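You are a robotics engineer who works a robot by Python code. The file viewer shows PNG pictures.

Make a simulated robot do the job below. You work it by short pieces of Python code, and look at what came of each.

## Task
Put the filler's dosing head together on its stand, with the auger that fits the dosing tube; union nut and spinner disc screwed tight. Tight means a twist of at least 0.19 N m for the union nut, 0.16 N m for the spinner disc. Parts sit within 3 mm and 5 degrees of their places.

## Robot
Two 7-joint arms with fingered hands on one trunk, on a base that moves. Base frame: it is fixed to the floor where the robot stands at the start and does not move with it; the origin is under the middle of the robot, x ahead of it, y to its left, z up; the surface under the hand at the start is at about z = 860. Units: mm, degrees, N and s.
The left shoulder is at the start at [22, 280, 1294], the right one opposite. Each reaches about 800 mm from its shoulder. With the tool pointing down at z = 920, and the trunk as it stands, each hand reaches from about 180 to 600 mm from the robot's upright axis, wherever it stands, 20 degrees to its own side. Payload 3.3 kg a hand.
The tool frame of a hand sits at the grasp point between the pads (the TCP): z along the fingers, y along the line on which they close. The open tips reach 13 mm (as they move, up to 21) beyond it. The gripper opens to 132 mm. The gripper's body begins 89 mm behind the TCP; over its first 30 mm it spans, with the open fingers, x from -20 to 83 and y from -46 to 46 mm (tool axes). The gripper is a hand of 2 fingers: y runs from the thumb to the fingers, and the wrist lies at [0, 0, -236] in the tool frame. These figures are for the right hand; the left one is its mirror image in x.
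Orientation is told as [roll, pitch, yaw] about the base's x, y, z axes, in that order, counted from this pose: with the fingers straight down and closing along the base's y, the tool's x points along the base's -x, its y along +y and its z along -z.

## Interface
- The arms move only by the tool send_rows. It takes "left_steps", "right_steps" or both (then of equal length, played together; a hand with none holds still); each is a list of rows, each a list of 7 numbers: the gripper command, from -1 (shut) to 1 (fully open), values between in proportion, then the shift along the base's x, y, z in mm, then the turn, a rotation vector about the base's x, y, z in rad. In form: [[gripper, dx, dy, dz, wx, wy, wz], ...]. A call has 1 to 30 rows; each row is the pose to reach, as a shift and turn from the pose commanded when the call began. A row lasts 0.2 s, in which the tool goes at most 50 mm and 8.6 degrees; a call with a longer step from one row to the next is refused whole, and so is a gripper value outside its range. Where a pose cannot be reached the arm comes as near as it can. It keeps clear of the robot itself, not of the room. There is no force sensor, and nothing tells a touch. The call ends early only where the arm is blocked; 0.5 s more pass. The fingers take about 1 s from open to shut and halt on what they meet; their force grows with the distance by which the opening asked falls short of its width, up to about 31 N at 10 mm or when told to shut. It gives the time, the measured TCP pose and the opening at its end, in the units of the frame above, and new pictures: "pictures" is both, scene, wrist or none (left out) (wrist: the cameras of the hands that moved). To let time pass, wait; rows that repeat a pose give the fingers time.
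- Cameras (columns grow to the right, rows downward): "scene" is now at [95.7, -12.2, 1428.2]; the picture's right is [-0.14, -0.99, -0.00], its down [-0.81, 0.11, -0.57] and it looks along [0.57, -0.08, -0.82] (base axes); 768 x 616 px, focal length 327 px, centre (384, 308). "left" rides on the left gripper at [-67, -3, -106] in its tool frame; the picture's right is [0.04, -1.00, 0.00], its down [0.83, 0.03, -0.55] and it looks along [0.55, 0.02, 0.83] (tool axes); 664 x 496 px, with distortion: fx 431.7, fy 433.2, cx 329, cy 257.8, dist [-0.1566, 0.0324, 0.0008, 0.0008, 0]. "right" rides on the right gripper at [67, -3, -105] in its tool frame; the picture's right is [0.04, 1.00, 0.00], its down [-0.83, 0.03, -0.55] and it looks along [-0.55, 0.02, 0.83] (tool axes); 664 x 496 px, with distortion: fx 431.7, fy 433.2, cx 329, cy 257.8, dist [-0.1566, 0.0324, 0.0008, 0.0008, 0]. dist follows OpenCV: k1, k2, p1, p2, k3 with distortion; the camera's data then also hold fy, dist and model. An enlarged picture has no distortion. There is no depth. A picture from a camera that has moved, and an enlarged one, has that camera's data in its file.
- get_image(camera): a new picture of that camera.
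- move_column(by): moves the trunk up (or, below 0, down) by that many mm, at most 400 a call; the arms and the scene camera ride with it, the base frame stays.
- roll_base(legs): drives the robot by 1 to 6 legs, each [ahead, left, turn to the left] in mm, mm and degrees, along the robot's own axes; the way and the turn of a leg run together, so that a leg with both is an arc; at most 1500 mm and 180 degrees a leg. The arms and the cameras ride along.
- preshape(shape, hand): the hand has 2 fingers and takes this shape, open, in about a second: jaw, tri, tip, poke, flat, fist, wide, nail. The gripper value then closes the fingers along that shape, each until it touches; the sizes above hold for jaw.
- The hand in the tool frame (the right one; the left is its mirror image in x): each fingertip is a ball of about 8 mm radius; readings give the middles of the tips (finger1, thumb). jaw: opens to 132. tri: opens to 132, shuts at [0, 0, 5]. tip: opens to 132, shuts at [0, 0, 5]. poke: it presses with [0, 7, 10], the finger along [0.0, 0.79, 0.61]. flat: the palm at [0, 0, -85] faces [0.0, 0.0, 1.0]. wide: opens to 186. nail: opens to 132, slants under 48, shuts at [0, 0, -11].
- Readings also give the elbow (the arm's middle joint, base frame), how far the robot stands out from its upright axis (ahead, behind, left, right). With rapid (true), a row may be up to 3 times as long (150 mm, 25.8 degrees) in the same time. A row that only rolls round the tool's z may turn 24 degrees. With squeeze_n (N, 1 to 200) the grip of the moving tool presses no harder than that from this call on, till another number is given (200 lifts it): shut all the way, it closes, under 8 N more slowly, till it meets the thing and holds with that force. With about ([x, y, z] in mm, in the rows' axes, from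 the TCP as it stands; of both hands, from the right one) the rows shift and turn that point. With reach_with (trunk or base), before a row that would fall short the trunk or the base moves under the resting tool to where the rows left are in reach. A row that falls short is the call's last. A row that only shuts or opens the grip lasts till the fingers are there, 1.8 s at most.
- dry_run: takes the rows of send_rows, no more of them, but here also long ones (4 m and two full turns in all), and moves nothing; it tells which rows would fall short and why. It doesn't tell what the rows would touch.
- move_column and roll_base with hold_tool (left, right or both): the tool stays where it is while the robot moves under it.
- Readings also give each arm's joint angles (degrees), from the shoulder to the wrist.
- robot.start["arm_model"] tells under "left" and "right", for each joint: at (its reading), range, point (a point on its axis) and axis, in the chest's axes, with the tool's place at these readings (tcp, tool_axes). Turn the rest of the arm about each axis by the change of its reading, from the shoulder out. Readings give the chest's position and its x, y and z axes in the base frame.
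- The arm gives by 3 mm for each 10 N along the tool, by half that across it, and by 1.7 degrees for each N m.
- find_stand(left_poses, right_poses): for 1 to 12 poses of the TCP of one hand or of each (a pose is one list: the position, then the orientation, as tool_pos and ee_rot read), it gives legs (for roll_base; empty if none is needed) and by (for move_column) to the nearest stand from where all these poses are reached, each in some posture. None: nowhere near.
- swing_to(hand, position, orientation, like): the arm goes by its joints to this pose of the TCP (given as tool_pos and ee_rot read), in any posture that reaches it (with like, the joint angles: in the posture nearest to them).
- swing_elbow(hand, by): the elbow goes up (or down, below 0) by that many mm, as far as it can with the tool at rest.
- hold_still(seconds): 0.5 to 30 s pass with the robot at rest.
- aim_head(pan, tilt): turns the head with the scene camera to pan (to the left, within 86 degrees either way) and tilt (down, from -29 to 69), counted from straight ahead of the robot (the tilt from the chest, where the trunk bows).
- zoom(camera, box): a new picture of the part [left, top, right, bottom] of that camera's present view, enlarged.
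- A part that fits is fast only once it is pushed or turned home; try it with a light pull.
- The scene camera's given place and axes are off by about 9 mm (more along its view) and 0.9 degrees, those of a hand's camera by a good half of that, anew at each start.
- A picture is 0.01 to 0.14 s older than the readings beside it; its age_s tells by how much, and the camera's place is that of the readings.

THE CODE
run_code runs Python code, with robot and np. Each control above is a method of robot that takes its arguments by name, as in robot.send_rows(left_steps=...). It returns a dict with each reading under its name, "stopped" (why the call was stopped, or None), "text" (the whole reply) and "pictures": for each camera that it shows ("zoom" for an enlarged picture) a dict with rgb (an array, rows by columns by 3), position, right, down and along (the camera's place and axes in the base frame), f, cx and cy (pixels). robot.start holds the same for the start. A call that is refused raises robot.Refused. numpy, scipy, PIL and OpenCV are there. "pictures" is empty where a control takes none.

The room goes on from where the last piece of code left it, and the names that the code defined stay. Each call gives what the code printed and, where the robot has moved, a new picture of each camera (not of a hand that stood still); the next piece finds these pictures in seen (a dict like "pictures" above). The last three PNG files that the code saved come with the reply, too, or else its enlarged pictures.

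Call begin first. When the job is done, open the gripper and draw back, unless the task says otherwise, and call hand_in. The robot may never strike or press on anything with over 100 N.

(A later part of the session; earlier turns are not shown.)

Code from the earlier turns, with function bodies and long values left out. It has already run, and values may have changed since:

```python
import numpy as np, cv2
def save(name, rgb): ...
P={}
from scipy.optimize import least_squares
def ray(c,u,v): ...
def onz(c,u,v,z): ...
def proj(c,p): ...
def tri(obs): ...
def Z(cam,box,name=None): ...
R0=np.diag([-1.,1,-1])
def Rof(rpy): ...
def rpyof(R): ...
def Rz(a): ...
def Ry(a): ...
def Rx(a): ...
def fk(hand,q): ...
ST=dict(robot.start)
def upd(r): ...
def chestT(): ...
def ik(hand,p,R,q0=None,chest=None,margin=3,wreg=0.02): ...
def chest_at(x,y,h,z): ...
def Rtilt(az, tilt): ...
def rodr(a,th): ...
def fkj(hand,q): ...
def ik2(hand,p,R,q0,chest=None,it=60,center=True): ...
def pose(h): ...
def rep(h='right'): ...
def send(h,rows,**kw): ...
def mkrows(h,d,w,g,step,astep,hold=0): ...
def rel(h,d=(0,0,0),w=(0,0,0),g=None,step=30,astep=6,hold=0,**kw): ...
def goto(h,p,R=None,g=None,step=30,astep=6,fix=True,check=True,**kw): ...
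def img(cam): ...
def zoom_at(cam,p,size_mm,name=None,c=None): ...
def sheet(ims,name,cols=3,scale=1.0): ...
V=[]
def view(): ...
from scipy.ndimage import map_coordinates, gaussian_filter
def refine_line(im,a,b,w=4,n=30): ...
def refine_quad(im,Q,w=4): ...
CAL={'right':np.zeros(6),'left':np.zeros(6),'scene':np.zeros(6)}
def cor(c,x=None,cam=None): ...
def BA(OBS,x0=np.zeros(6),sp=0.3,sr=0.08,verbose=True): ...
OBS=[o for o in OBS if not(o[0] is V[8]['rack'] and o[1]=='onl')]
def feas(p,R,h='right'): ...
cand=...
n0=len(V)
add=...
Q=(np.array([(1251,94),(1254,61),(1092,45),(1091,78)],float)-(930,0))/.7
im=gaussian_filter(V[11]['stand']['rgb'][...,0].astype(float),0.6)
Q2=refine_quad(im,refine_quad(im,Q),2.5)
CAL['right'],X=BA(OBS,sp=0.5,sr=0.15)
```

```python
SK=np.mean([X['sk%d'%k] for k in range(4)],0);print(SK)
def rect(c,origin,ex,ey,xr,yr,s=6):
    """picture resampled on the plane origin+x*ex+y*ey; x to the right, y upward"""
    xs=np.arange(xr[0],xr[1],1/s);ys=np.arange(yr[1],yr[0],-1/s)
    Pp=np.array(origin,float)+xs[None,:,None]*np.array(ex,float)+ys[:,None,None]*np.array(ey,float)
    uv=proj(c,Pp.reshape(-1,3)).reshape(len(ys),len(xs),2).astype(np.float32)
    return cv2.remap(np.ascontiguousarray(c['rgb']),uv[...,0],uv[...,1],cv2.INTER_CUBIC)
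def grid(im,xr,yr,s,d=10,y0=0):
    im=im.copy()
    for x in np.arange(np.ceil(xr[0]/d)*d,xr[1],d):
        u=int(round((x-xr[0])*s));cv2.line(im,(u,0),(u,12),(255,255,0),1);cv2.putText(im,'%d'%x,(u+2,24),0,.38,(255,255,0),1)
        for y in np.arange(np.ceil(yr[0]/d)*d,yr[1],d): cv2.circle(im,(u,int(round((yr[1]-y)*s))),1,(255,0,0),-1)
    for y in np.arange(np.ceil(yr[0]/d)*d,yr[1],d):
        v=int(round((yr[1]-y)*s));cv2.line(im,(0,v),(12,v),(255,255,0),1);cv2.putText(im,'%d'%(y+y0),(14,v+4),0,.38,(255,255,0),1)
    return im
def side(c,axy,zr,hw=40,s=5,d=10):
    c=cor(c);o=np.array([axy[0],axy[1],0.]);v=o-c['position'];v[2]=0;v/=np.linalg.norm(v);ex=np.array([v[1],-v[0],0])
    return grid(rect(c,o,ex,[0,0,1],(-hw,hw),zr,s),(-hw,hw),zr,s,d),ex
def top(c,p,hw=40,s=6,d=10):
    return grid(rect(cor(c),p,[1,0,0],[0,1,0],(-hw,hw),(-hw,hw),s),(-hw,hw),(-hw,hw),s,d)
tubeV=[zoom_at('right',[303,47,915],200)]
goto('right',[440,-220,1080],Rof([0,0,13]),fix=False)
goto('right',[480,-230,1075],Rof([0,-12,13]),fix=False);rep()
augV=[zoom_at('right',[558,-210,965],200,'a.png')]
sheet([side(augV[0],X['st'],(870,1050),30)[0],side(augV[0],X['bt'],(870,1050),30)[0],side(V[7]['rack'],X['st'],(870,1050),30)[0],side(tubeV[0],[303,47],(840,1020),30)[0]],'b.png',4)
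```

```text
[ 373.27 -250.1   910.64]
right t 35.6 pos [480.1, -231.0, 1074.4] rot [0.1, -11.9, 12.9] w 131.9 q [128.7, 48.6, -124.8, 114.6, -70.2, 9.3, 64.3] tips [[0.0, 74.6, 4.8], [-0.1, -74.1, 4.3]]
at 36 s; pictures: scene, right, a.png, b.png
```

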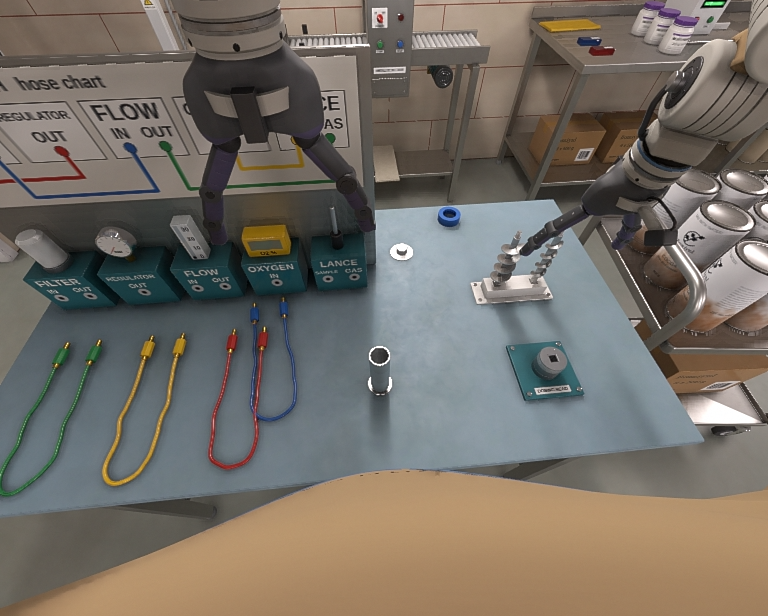

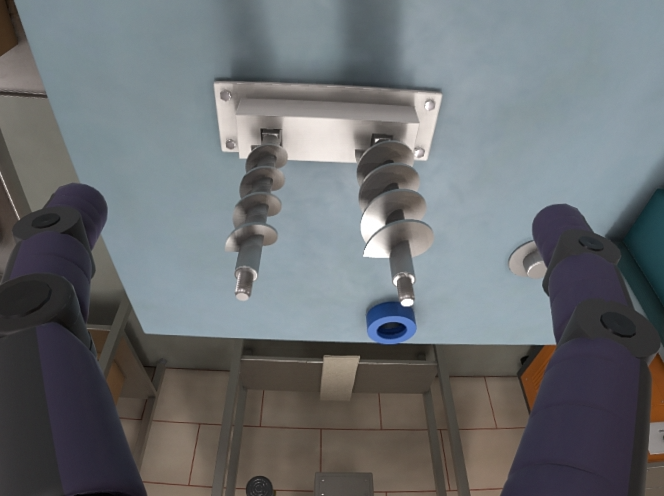

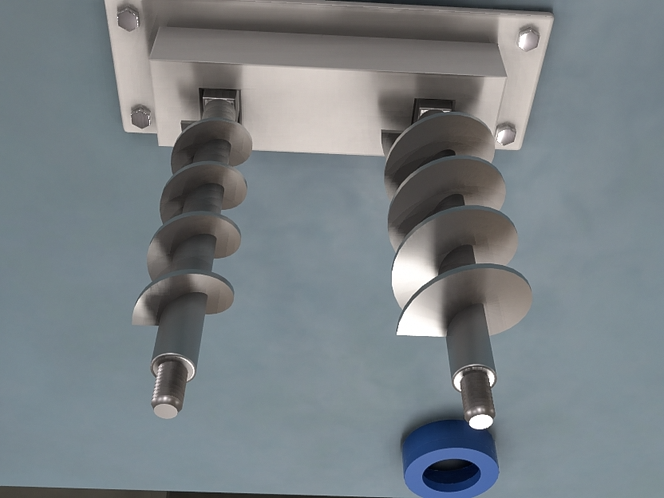

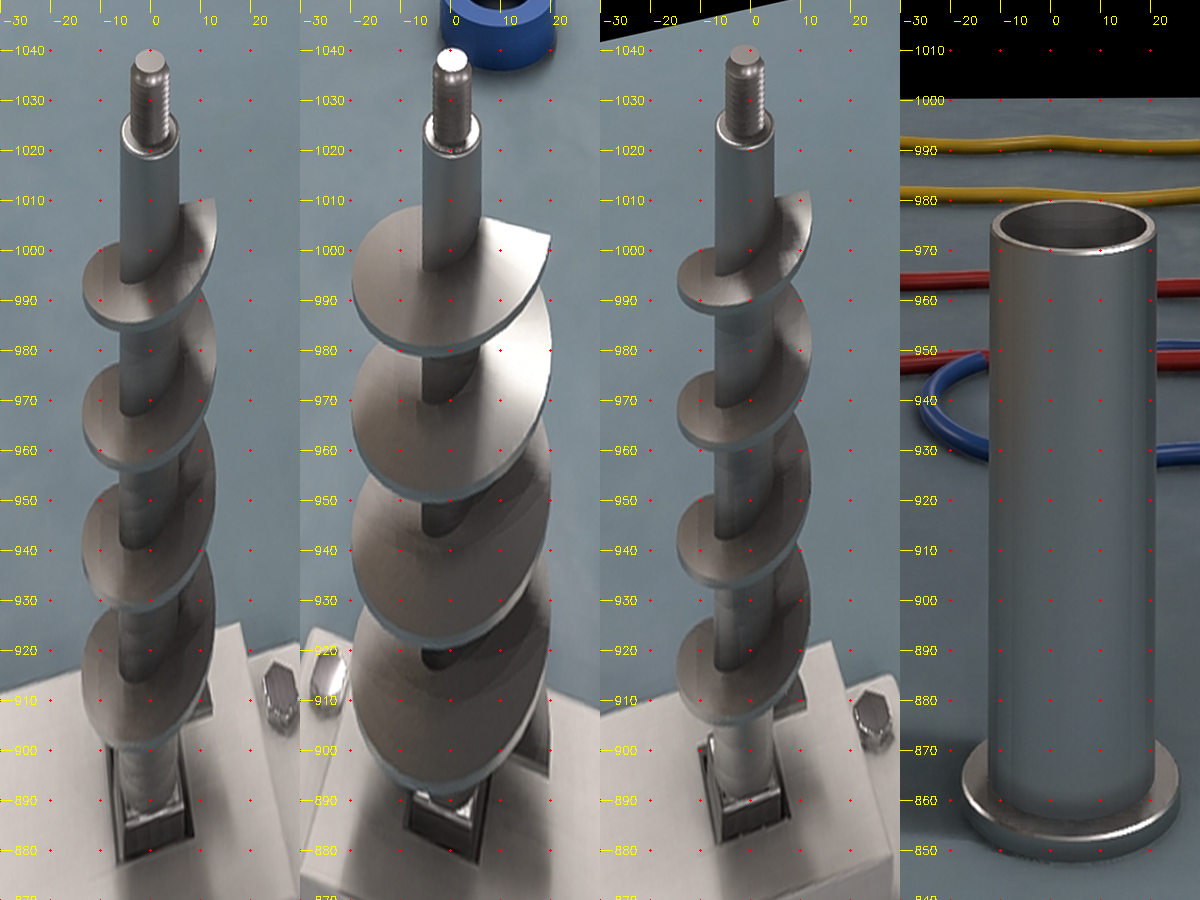

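```python
goto('right',[440,-200,1100],Rof([0,0,13]),fix=False)
def grip(h,g,n=1,**kw):
    return send(h,[[g,0,0,0,0,0,0]]*n,**kw)
def gw(w): return float(np.clip(w/66-1,-1,1))
ims=[]
for w in [80,56,33,24,12]:
    grip('right',gw(w));print(w,ST['right_gripper_width'],ST['right_fingertips'])
    if w in(56,12): ims.append(zoom_at('scene',pose('right')[0]+[0,0,40],260))
sheet(ims,'a.png',2)
z=Z('right',[200,130,460,330],'b.png')
```

```text
80 80.7 [[0.3, 47.5, 6.3], [0.0, -49.1, 4.8]]
56 55.0 [[0.1, 36.1, 4.6], [0.1, -36.2, 5.1]]
33 31.1 [[-0.4, 23.9, 4.8], [0.2, -24.7, 6.0]]
24 23.9 [[-0.4, 15.2, 2.1], [0.4, -16.6, 2.9]]
12 11.6 [[0.0, 11.3, 3.6], [-0.2, -13.3, 3.9]]
at 42 s; pictures: scene, right, a.png, b.png
```

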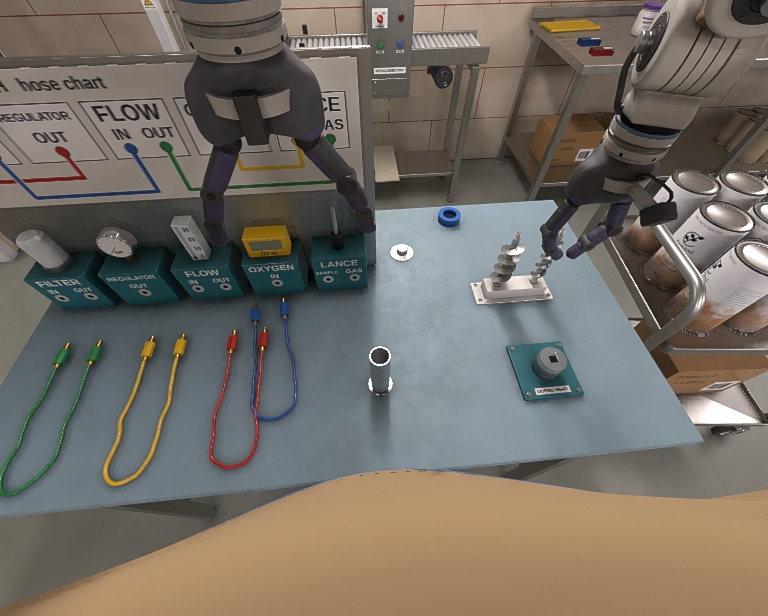

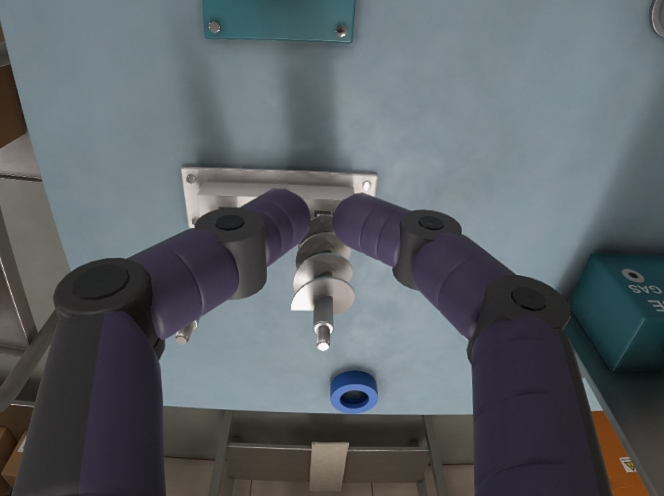

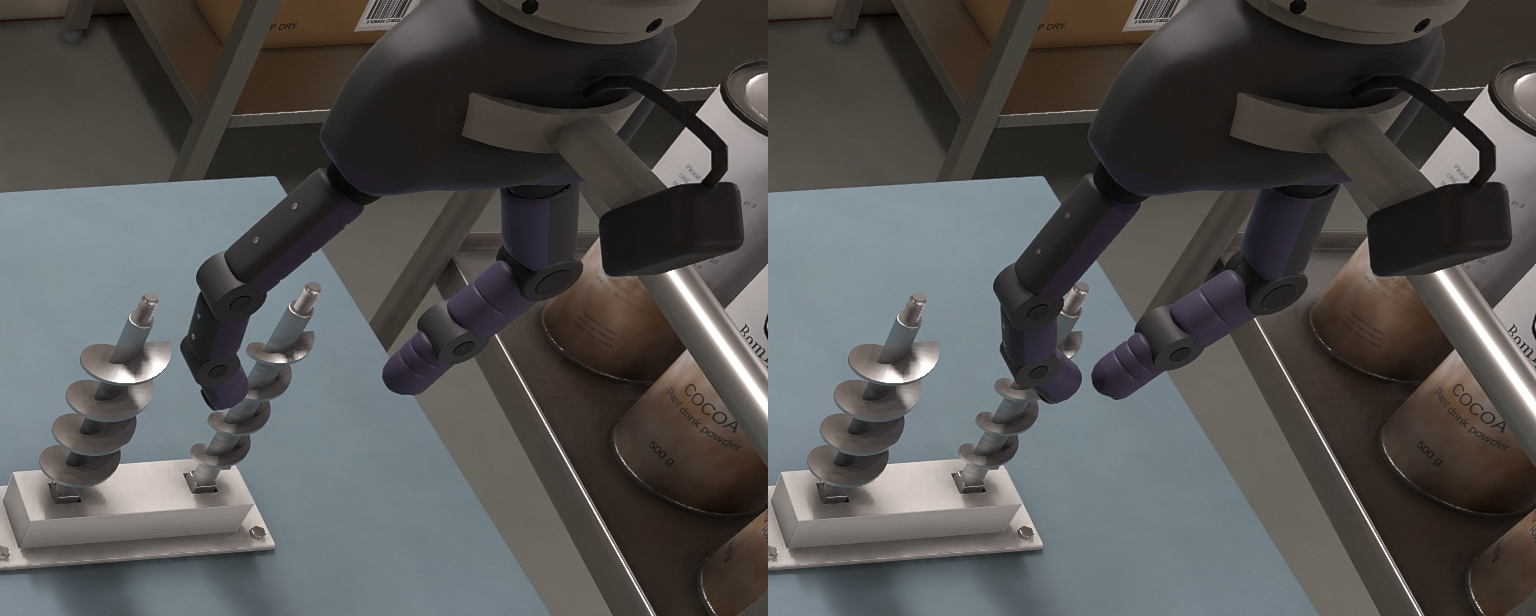

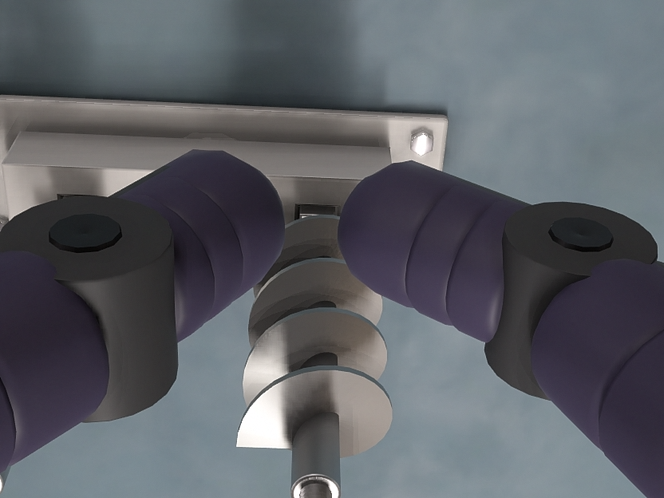

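```python
grip('right',gw(60))
goto('right',[560,-248,1075],Rof([0,0,13]));rep()
a1=zoom_at('right',[566.7,-248,1025],70)
goto('right',[566,-248,1070],Rof([0,0,100]));rep()
a2=zoom_at('right',[566.7,-248,1025],70)
sheet([a1,a2],'a.png',2)
sheet([side(a,X['st'],(990,1050),20,10,5)[0] for a in (a1,a2)]+[top(a,X['st'],20,10,5) for a in (a1,a2)],'b.png',4)
```

```text
right t 45.4 pos [559.2, -247.9, 1074.9] rot [0.0, -0.1, 13.0] w 59.9 q [119.7, 29.5, -134.6, 68.0, -72.2, 33.8, 35.9] tips [[-0.3, 38.5, 4.3], [-0.2, -37.9, 3.3]]
right t 49.3 pos [565.9, -247.7, 1069.7] rot [0.1, 0.0, 99.9] w 59.9 q [119.5, 27.6, -138.1, 66.0, -69.4, 36.5, -50.9] tips [[-0.3, 38.5, 4.3], [-0.2, -37.9, 3.3]]
at 49 s; pictures: scene, right, a.png, b.png
```

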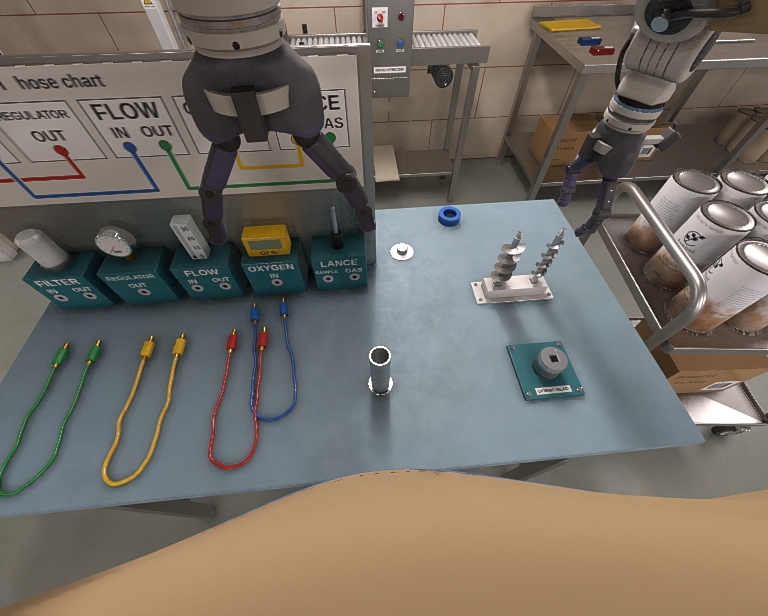

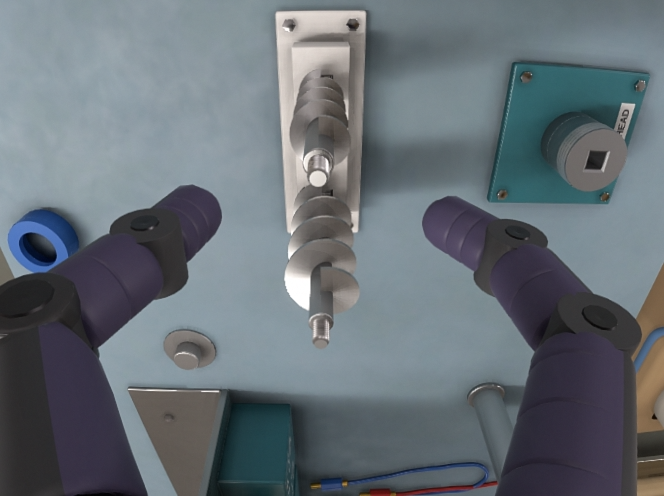

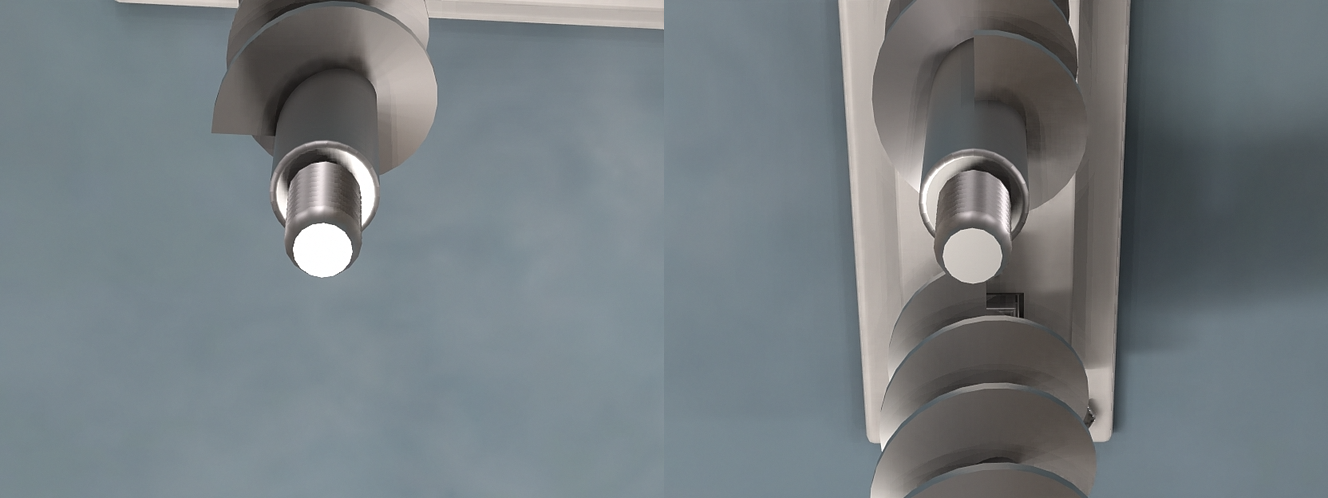

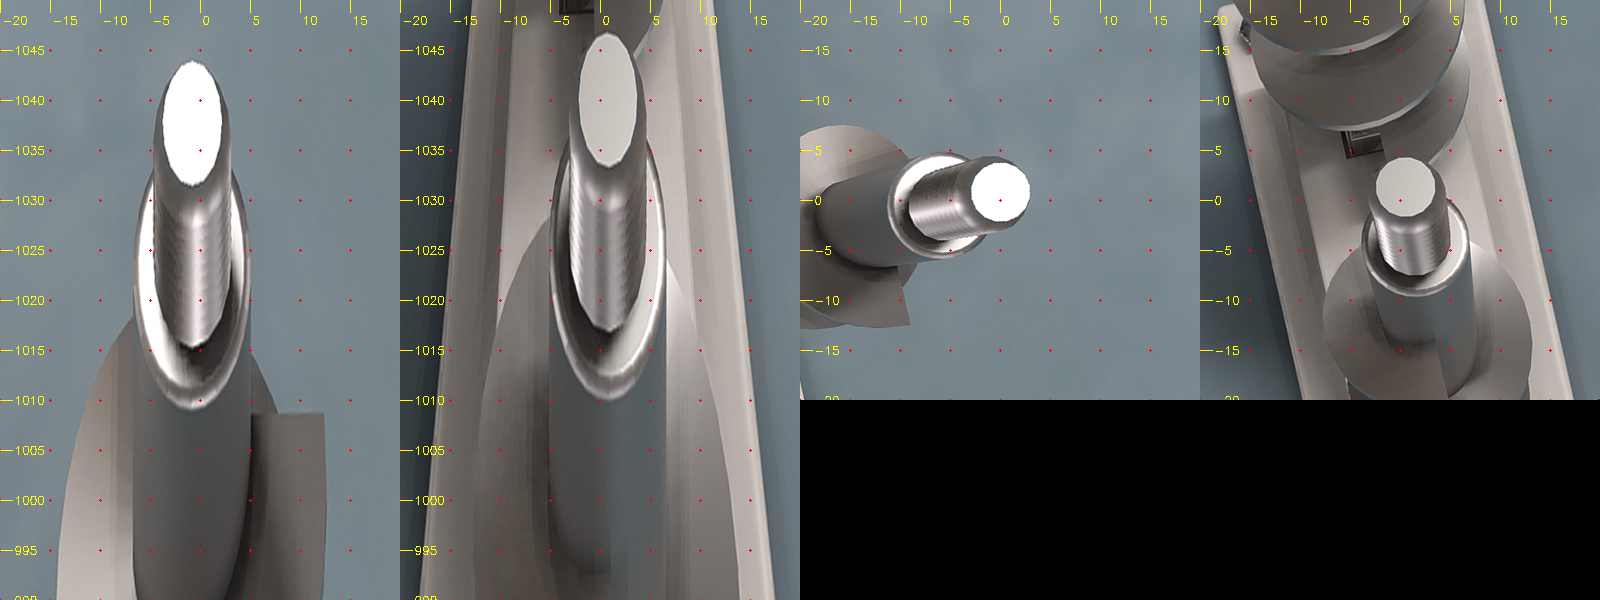

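```python
AT,res=tri([(cor(a1),322.5,249.5),(cor(a2),972.5-664,255)]);print(AT,res)
grip('right',gw(40))
goto('right',[AT[0],AT[1],1045],Rof([0,0,103]),step=15)
goto('right',[AT[0],AT[1],1017.5],Rof([0,0,103]),step=10);rep()
z=Z('right',[220,130,430,300],'a.png')
z=zoom_at('scene',[567,-247,1020],150,'b.png')
```

```text
[ 567.03 -246.8  1037.21] [0.3, 0.3]
right t 53.7 pos [566.6, -247.0, 1018.1] rot [-0.1, -0.2, 103.4] w 39.1 q [111.4, 30.3, -132.0, 65.4, -68.3, 28.9, -54.4] tips [[-0.3, 26.6, 5.4], [-0.3, -28.3, 5.5]]
at 54 s; pictures: scene, right, a.png, b.png
```

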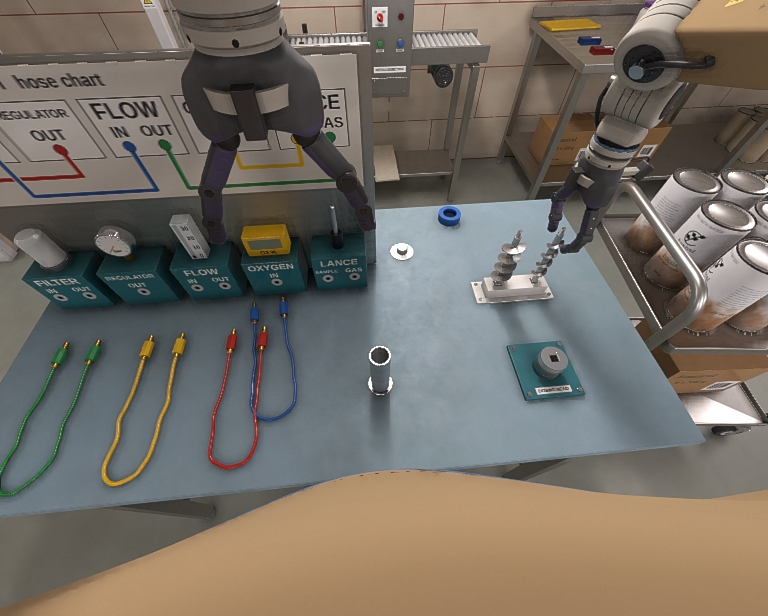

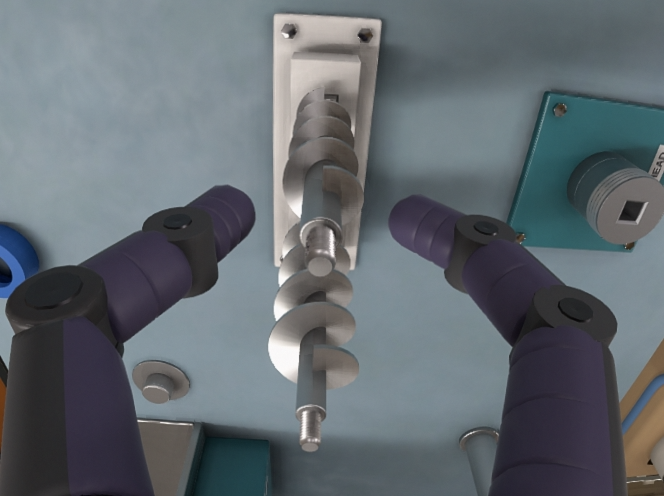

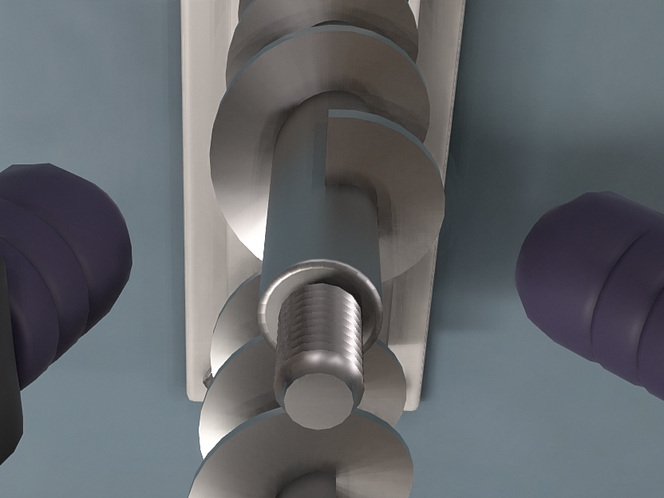

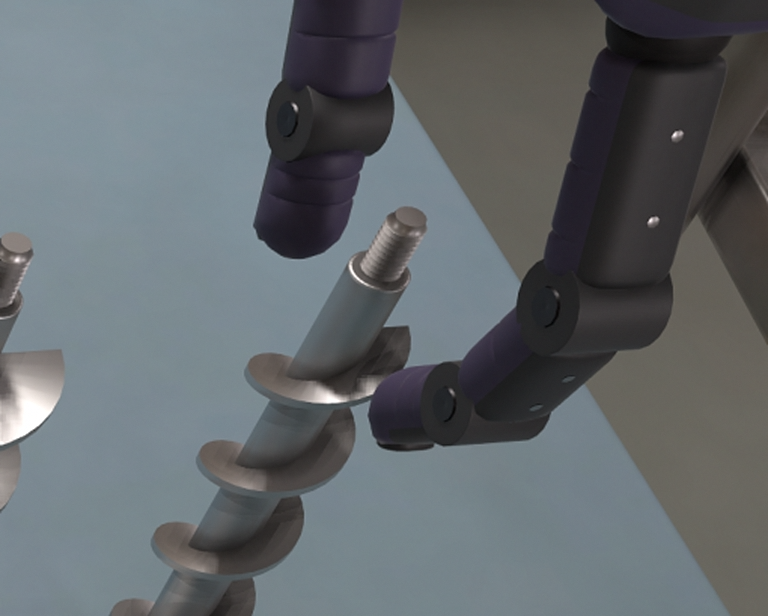

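```python
grip('right',gw(22),2,squeeze_n=20)
grip('right',-1,3,squeeze_n=20);rep()
z=Z('right',[220,130,430,300],'a.png')
z=zoom_at('scene',[567,-247,1020],150,'b.png')
```

```text
right t 58.0 pos [566.7, -246.8, 1018.5] rot [0.0, -0.2, 103.4] w 7.5 q [111.5, 30.2, -132.0, 65.4, -68.4, 29.0, -54.4] tips [[-0.1, 12.6, 5.0], [0.5, -11.2, 4.2]]
at 58 s; pictures: scene, right, a.png, b.png
```

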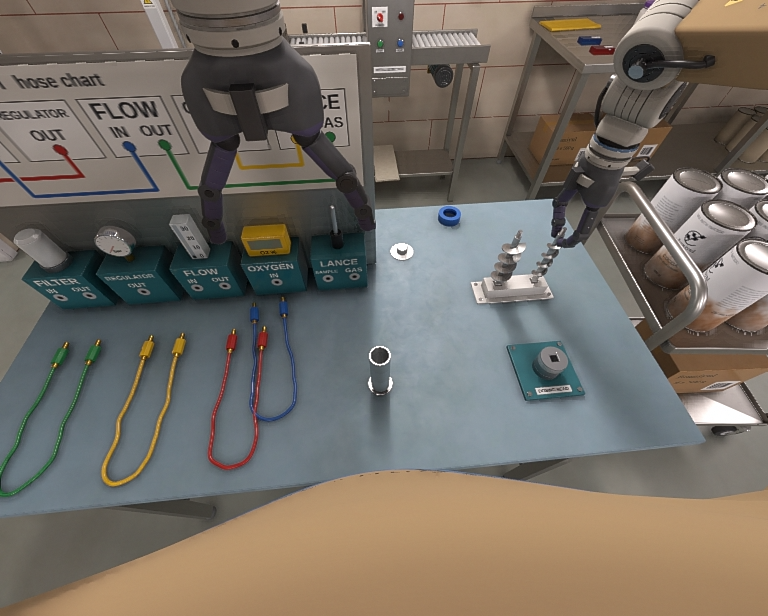

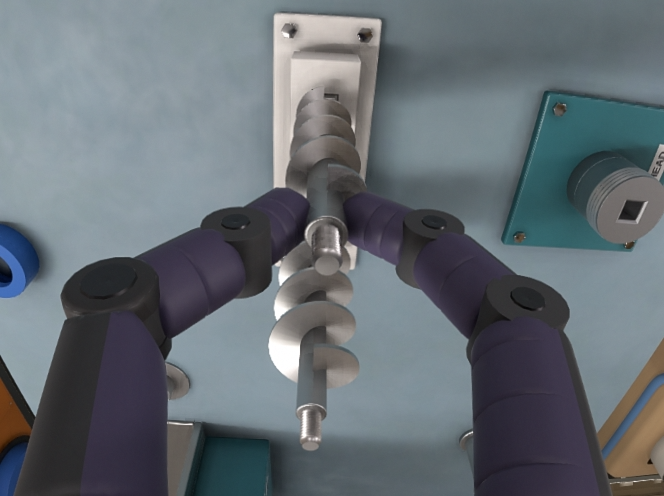

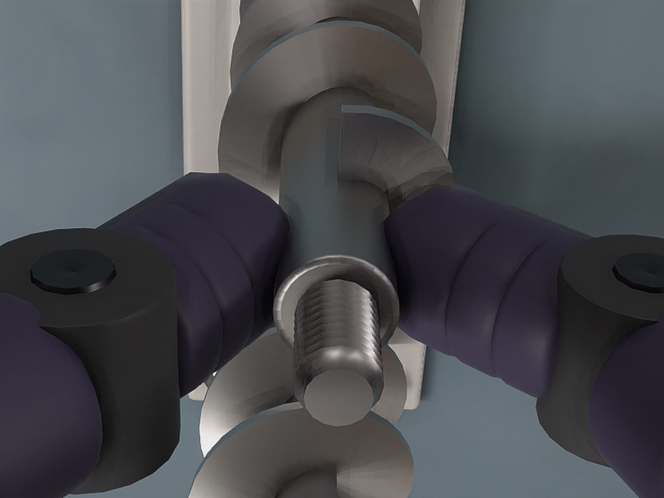

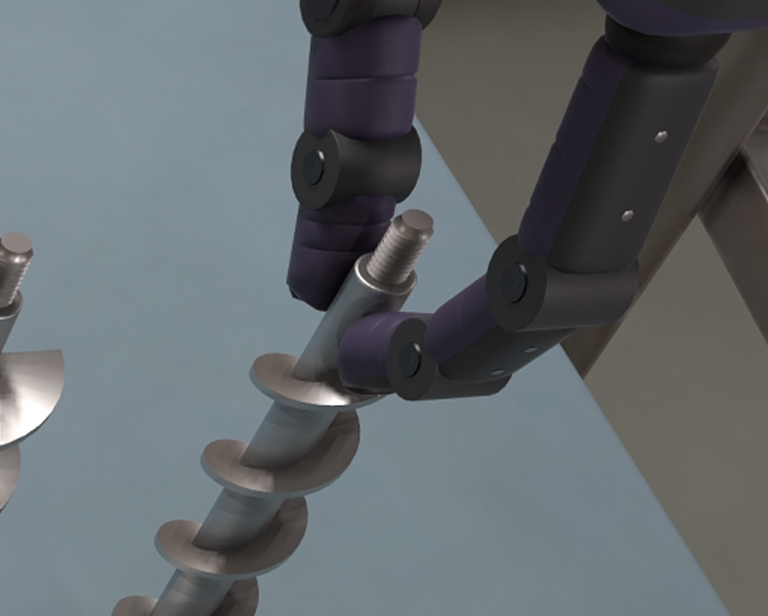

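```python
rel('right',[1,0.3,10],step=3)
rel('right',[0,0,35],step=6);rep()
z=Z('right',[220,50,430,300],'a.png')
z=zoom_at('scene',[567,-247,980],260,'b.png')
```

```text
right t 61.0 pos [567.4, -246.9, 1064.6] rot [-0.1, -0.3, 103.3] w 7.6 q [116.9, 28.6, -133.1, 63.5, -73.4, 33.5, -57.3] tips [[-0.1, 12.6, 5.0], [0.4, -9.7, 4.0]]
at 61 s; pictures: scene, right, a.png, b.png
```

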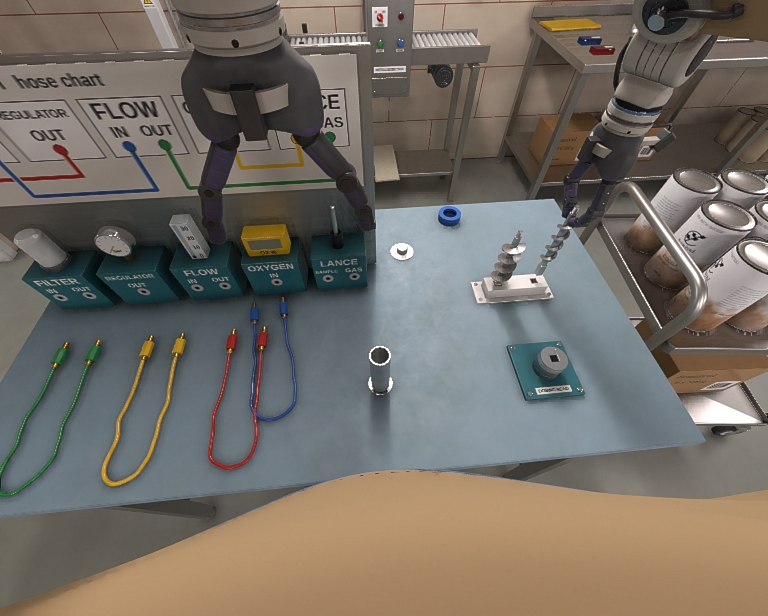

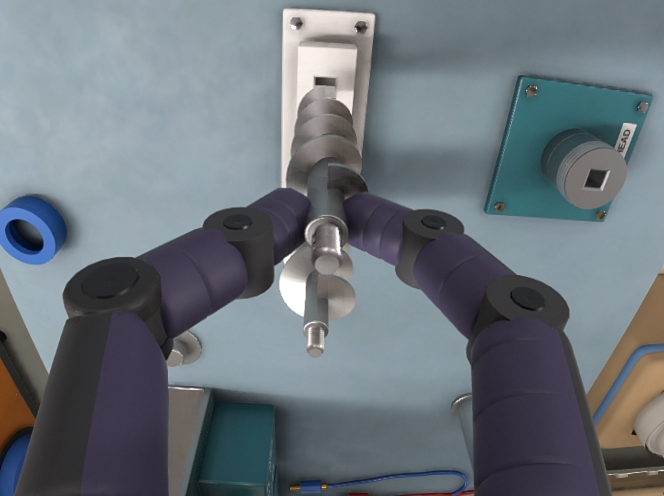

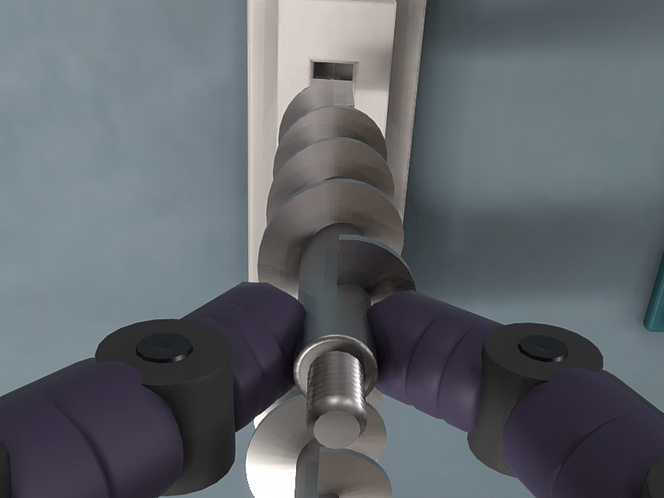

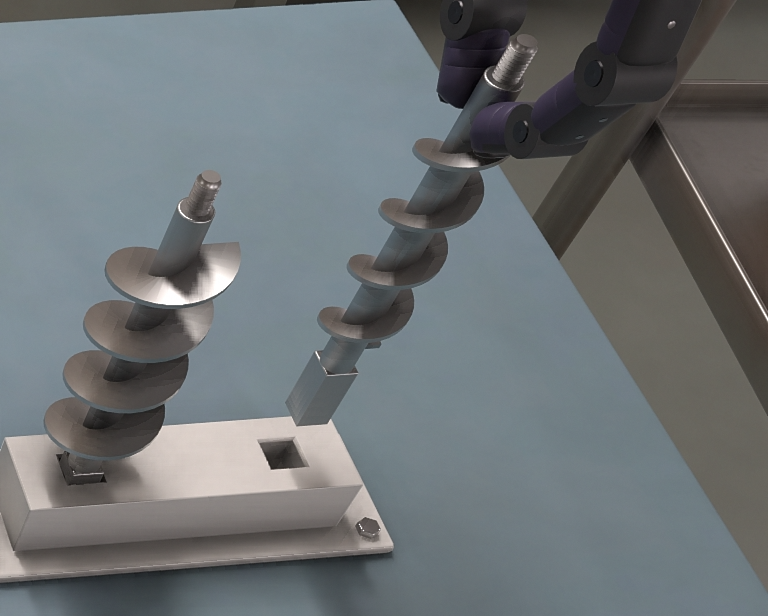

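```python
rel('right',[0,0,25],step=12)
goto('right',[SK[0]+1.0,SK[1],1090],Rof([0,0,103]),step=15);rep()
def Rleft(az,tilt):  # left hand, camera looking toward azimuth az, fingers tilted that way
    return Rz(az+180)@Ry(tilt)@R0
Rl=Rleft(-88,25);print(Rl,rpyof(Rl))
for p in ([360,-60,1020],[350,-40,1040]): print(feas(p,Rl,'left'))
z=zoom_at('scene',[373,-250,930],150,'b.png')
```

```text
right t 65.7 pos [375.6, -251.5, 1091.3] rot [-0.1, 0.3, 103.0] w 7.6 q [138.6, 52.2, -125.6, 131.0, -75.7, 23.5, -15.2] tips [[-0.1, 12.6, 5.0], [0.4, -9.7, 4.0]]
[[ 0.03 -1.    0.01]
 [-0.91 -0.03 -0.42]
 [ 0.42  0.   -0.91]] [-0. 25. 92.]
(array([ 101.,  -17., -105.,   70.,  -51.,   20.,   -8.]), 0.0, 6, array([ 236.,  236., 1333.]))
(array([ 104.,  -12., -104.,   79.,  -50.,   20.,   -4.]), 0.0, 11, array([ 234.,  262., 1353.]))
at 66 s; pictures: scene, right, b.png
```

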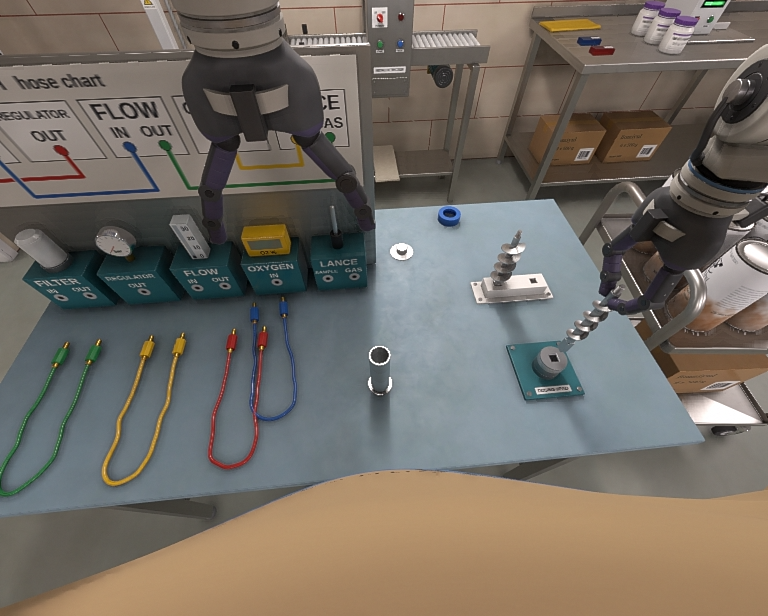

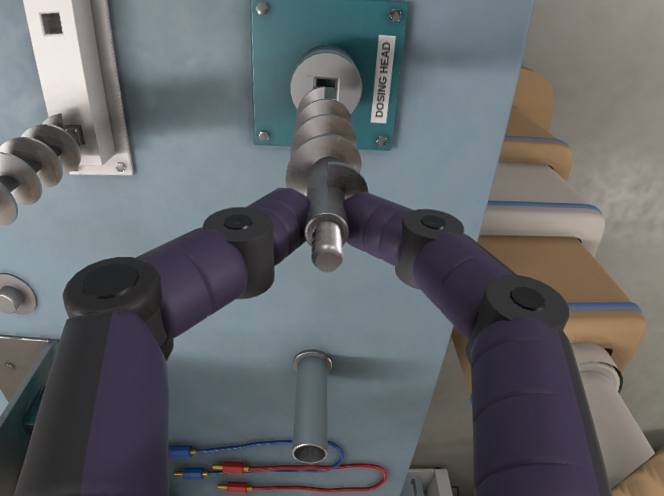

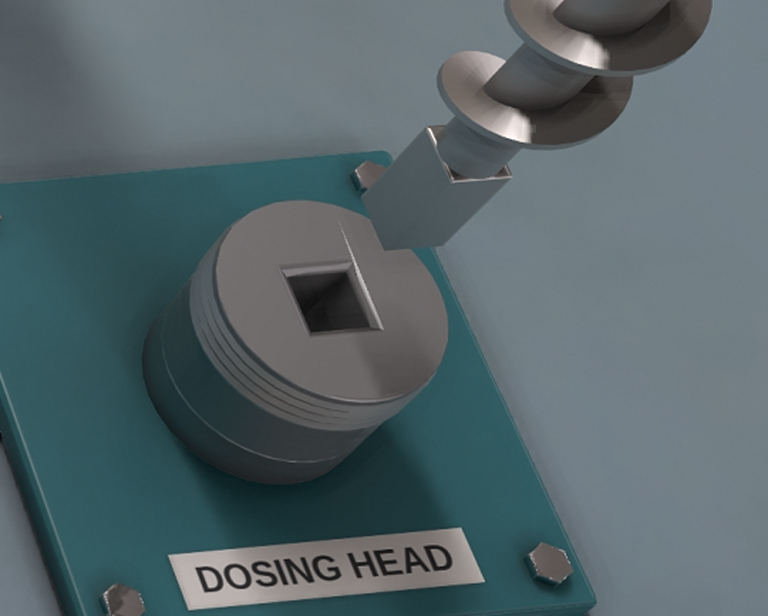

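```python
goto('left',[340,40,1150],Rleft(-88,10),fix=False)
goto('left',[350,-35,1045],Rl,fix=False);rep('left')
l1=zoom_at('left',[373,-250,915],170,'a.png')
s1=zoom_at('scene',[373,-250,915],190,'b.png')
```

```text
left t 71.0 pos [348.2, -33.0, 1046.4] rot [0.0, 25.2, 92.2] w 132.1 q [103.5, -9.2, -100.4, 81.9, -53.2, 17.8, -4.1] tips [[0.0, 74.1, 4.6], [0.3, -75.1, 4.6]]
at 71 s; pictures: scene, left, a.png, b.png
```

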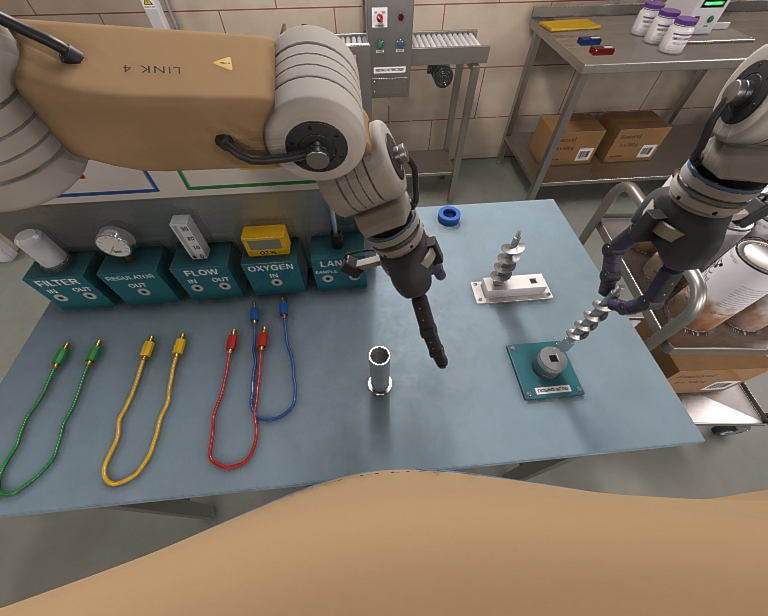

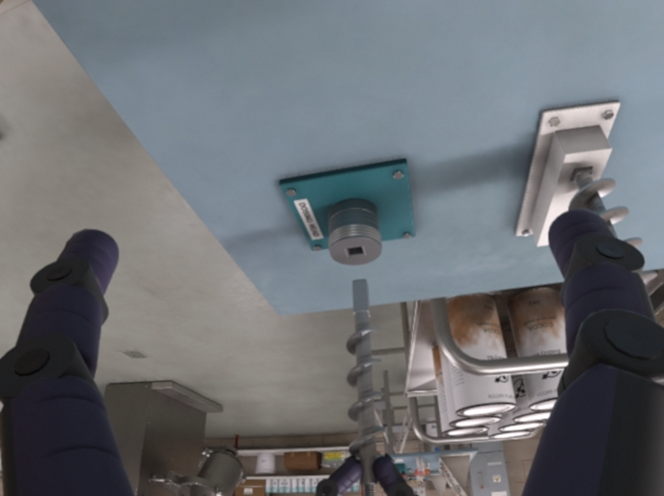

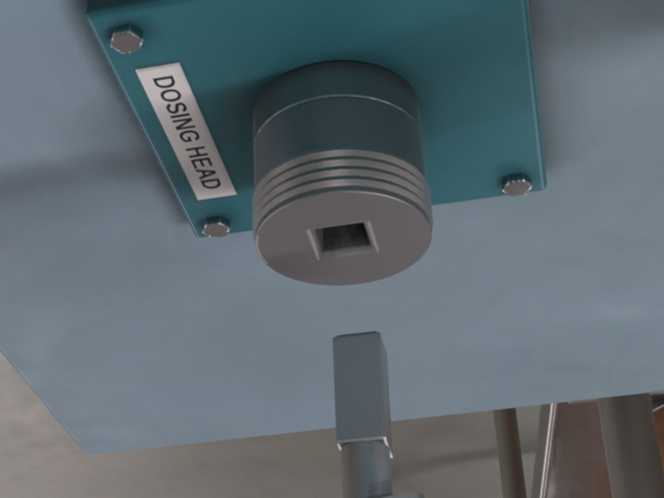

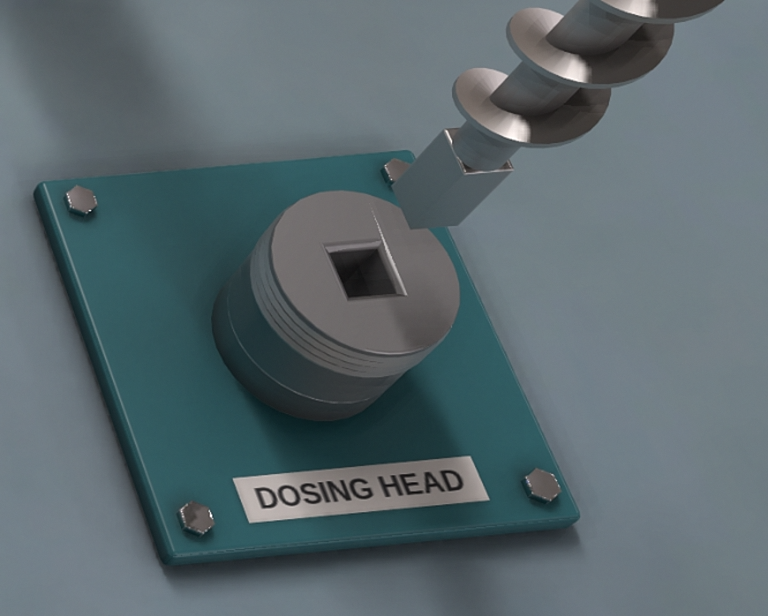

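```python
def pnp(obs,sp,sr,x0=np.zeros(6)):
    def f(x):
        r=[(proj(cor(c,x),X[n] if isinstance(n,str) else n)[0]-uv)/1.5 for c,n,uv in obs]
        return np.r_[np.ravel(r),(x-x0)/np.array([sp]*3+[sr]*3)]
    s=least_squares(f,x0,loss='soft_l1');print('pnp',s.x,'res',(s.fun[:-6]*1.5).round(1));return s.x
SO=[(s1,n,np.array(uv,float)) for n,uv in dict(lab0=(233,478),lab1=(248,522),lab2=(490,500),lab3=(471,456),sfl=(81,199),sk0=(407,294),sk1=(347,298),sk2=(324,245),sk3=(382,240)).items()]
SO+=[(dict(P['s_all'],cam='scene'),n,np.array(uv,float)) for n,uv in dict(bt=(444,96),st=(546,71)).items()][:0]
CAL['scene']=pnp(SO,6,0.6)
LO=[(l1,n,np.array(uv,float)) for n,uv in dict(lab0=(179,63),lab1=(136,69),lab2=(198,199),lab3=(238,194),sfr=(517,186),sk1=(306,230),sk2=(371,221),sk3=(379,252),sk0=(319,260)).items()]
CAL['left']=pnp(LO,3.5,0.5)
# shank top corners: near-left(1), far-left(2), near-right(0); bottom corners
print('top1',tri([(cor(s1),464,171),(cor(l1),337,444)]))
print('top2',tri([(cor(s1),446,130),(cor(l1),386,437)]))
print('bot1',tri([(cor(s1),411,229),(cor(l1),333,338)]))
print('bot2',tri([(cor(s1),392,186),(cor(l1),380,333)]))
print(X['sk1'],X['sk2'])
```

```text
pnp [ -1.73   8.86 -12.11  -0.11  -0.15  -0.14] res [-0.9 -0.1  1.1  0.7  0.2 -0.  -0.3 -0.7  0.1 -0.7  0.1  2.1  1.5  3.4 -2.5 -0.6  0.  -2. ]
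pnp [-1.08 -1.31  0.99  0.01 -0.35  0.09] res [ 0.9 -0.6 -0.2  0.9 -0.   0.1 -1.  -0.2  0.2  0.6  0.8  1.2 -1.8 -1.2  0.5 -0.2 -0.1 -0.5]
top1 (array([ 368.9 , -247.41,  969.47]), [0.19, 0.19])
top2 (array([ 380.43, -246.01,  968.38]), [0.04, 0.04])
bot1 (array([ 369.14, -248.03,  940.42]), [0.04, 0.04])
bot2 (array([ 380.61, -245.5 ,  940.53]), [0.02, 0.02])
[ 363.48 -244.37  911.12] [ 379.35 -240.5   910.4 ]
at 71 s; pictures: none, as the robot has not moved
```

```python
rel('right',[-2.9,2.4,-24],step=6);rep()
l1=zoom_at('left',[373,-250,915],90)
s1=zoom_at('scene',[373,-250,915],100)
def draw(c,pts,col=(255,0,0),closed=True,im=None):
    im=np.ascontiguousarray(c['rgb']).copy() if im is None else im
    uv=proj(cor(c),np.array(pts))
    cv2.polylines(im,[(uv*16).round().astype(np.int32)],closed,col,1,cv2.LINE_AA,4);return im
def sq(c,w,yaw=12.8): return [np.array(c)+Rz(yaw)@np.array([a*w/2,b*w/2,0]) for a,b in[(-1,-1),(-1,1),(1,1),(1,-1)]]
def circ(c,r,n=48): return [np.array(c)+[r*np.cos(t),r*np.sin(t),0] for t in np.linspace(0,2*np.pi,n,endpoint=False)]
zb=pose('right')[0][2]-150.8
for c,nm in((l1,'a.png'),(s1,'b.png')):
    im=draw(c,sq(SK,16));im=draw(c,sq([SK[0],SK[1],zb],11.8),(0,255,0),im=im);im=draw(c,sq([SK[0],SK[1],zb+28.5],11.8),(0,255,0),im=im);save(nm,im)
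```

```text
right t 72.3 pos [372.1, -249.1, 1066.4] rot [0.0, 0.4, 102.9] w 7.6 q [135.3, 51.6, -127.6, 132.5, -72.4, 18.6, -13.2] tips [[-0.1, 12.6, 5.0], [0.4, -9.7, 4.0]]
at 72 s; pictures: scene, right, a.png, b.png
```

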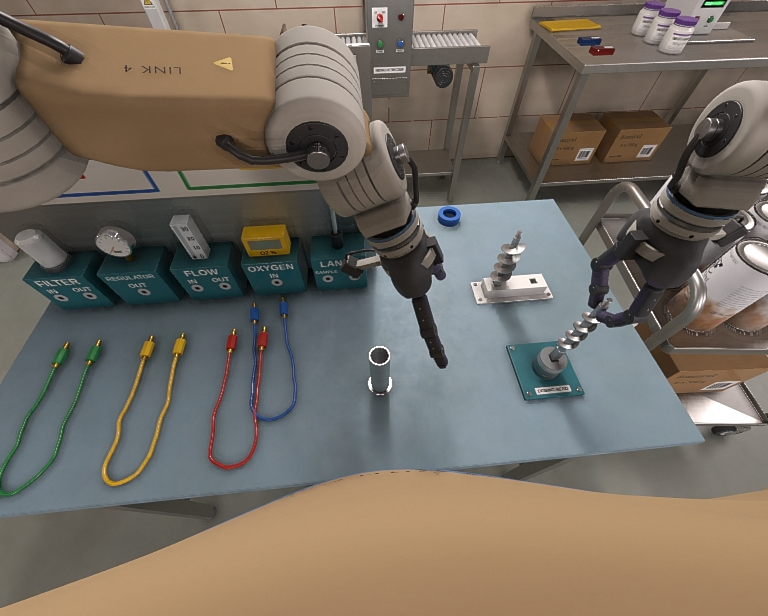

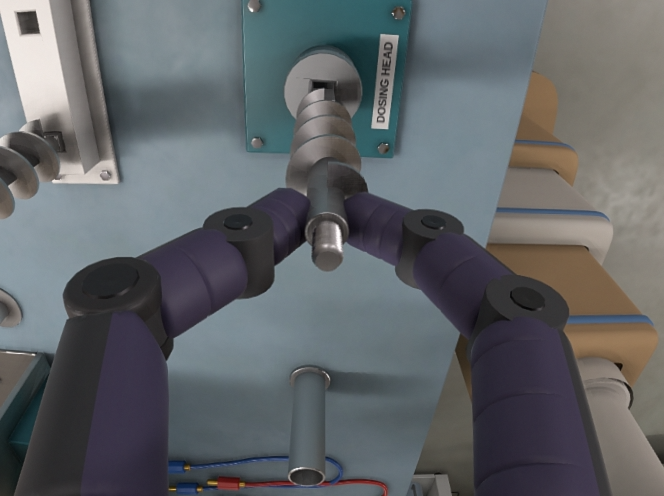

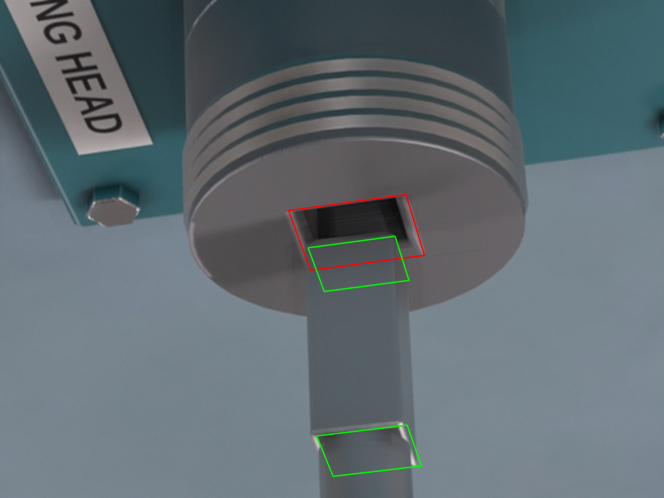

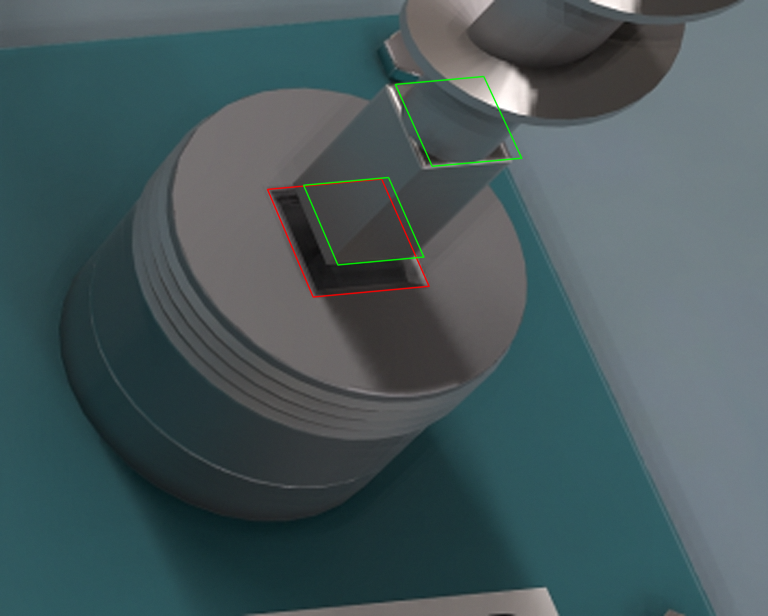

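```python
rel('right',[0.4,-1.0,-2],step=2)
rel('right',[0,0,-12],step=2);rep()
def look2(p,size=100):
    l=zoom_at('left',p,size);s=zoom_at('scene',p,size*1.1);return l,s
l1,s1=look2([373,-250,920],100)
zb=pose('right')[0][2]-150.8
for c,nm in((l1,'a.png'),(s1,'b.png')):
    im=draw(c,sq([SK[0],SK[1],zb+28.5],11.8),(0,255,0));save(nm,im)
```

```text
right t 74.4 pos [373.1, -248.6, 1051.3] rot [-0.1, 0.3, 102.9] w 7.6 q [132.8, 51.9, -128.2, 132.6, -71.4, 15.7, -13.2] tips [[-0.1, 12.6, 5.0], [0.4, -9.7, 4.0]]
at 74 s; pictures: scene, right, a.png, b.png
```

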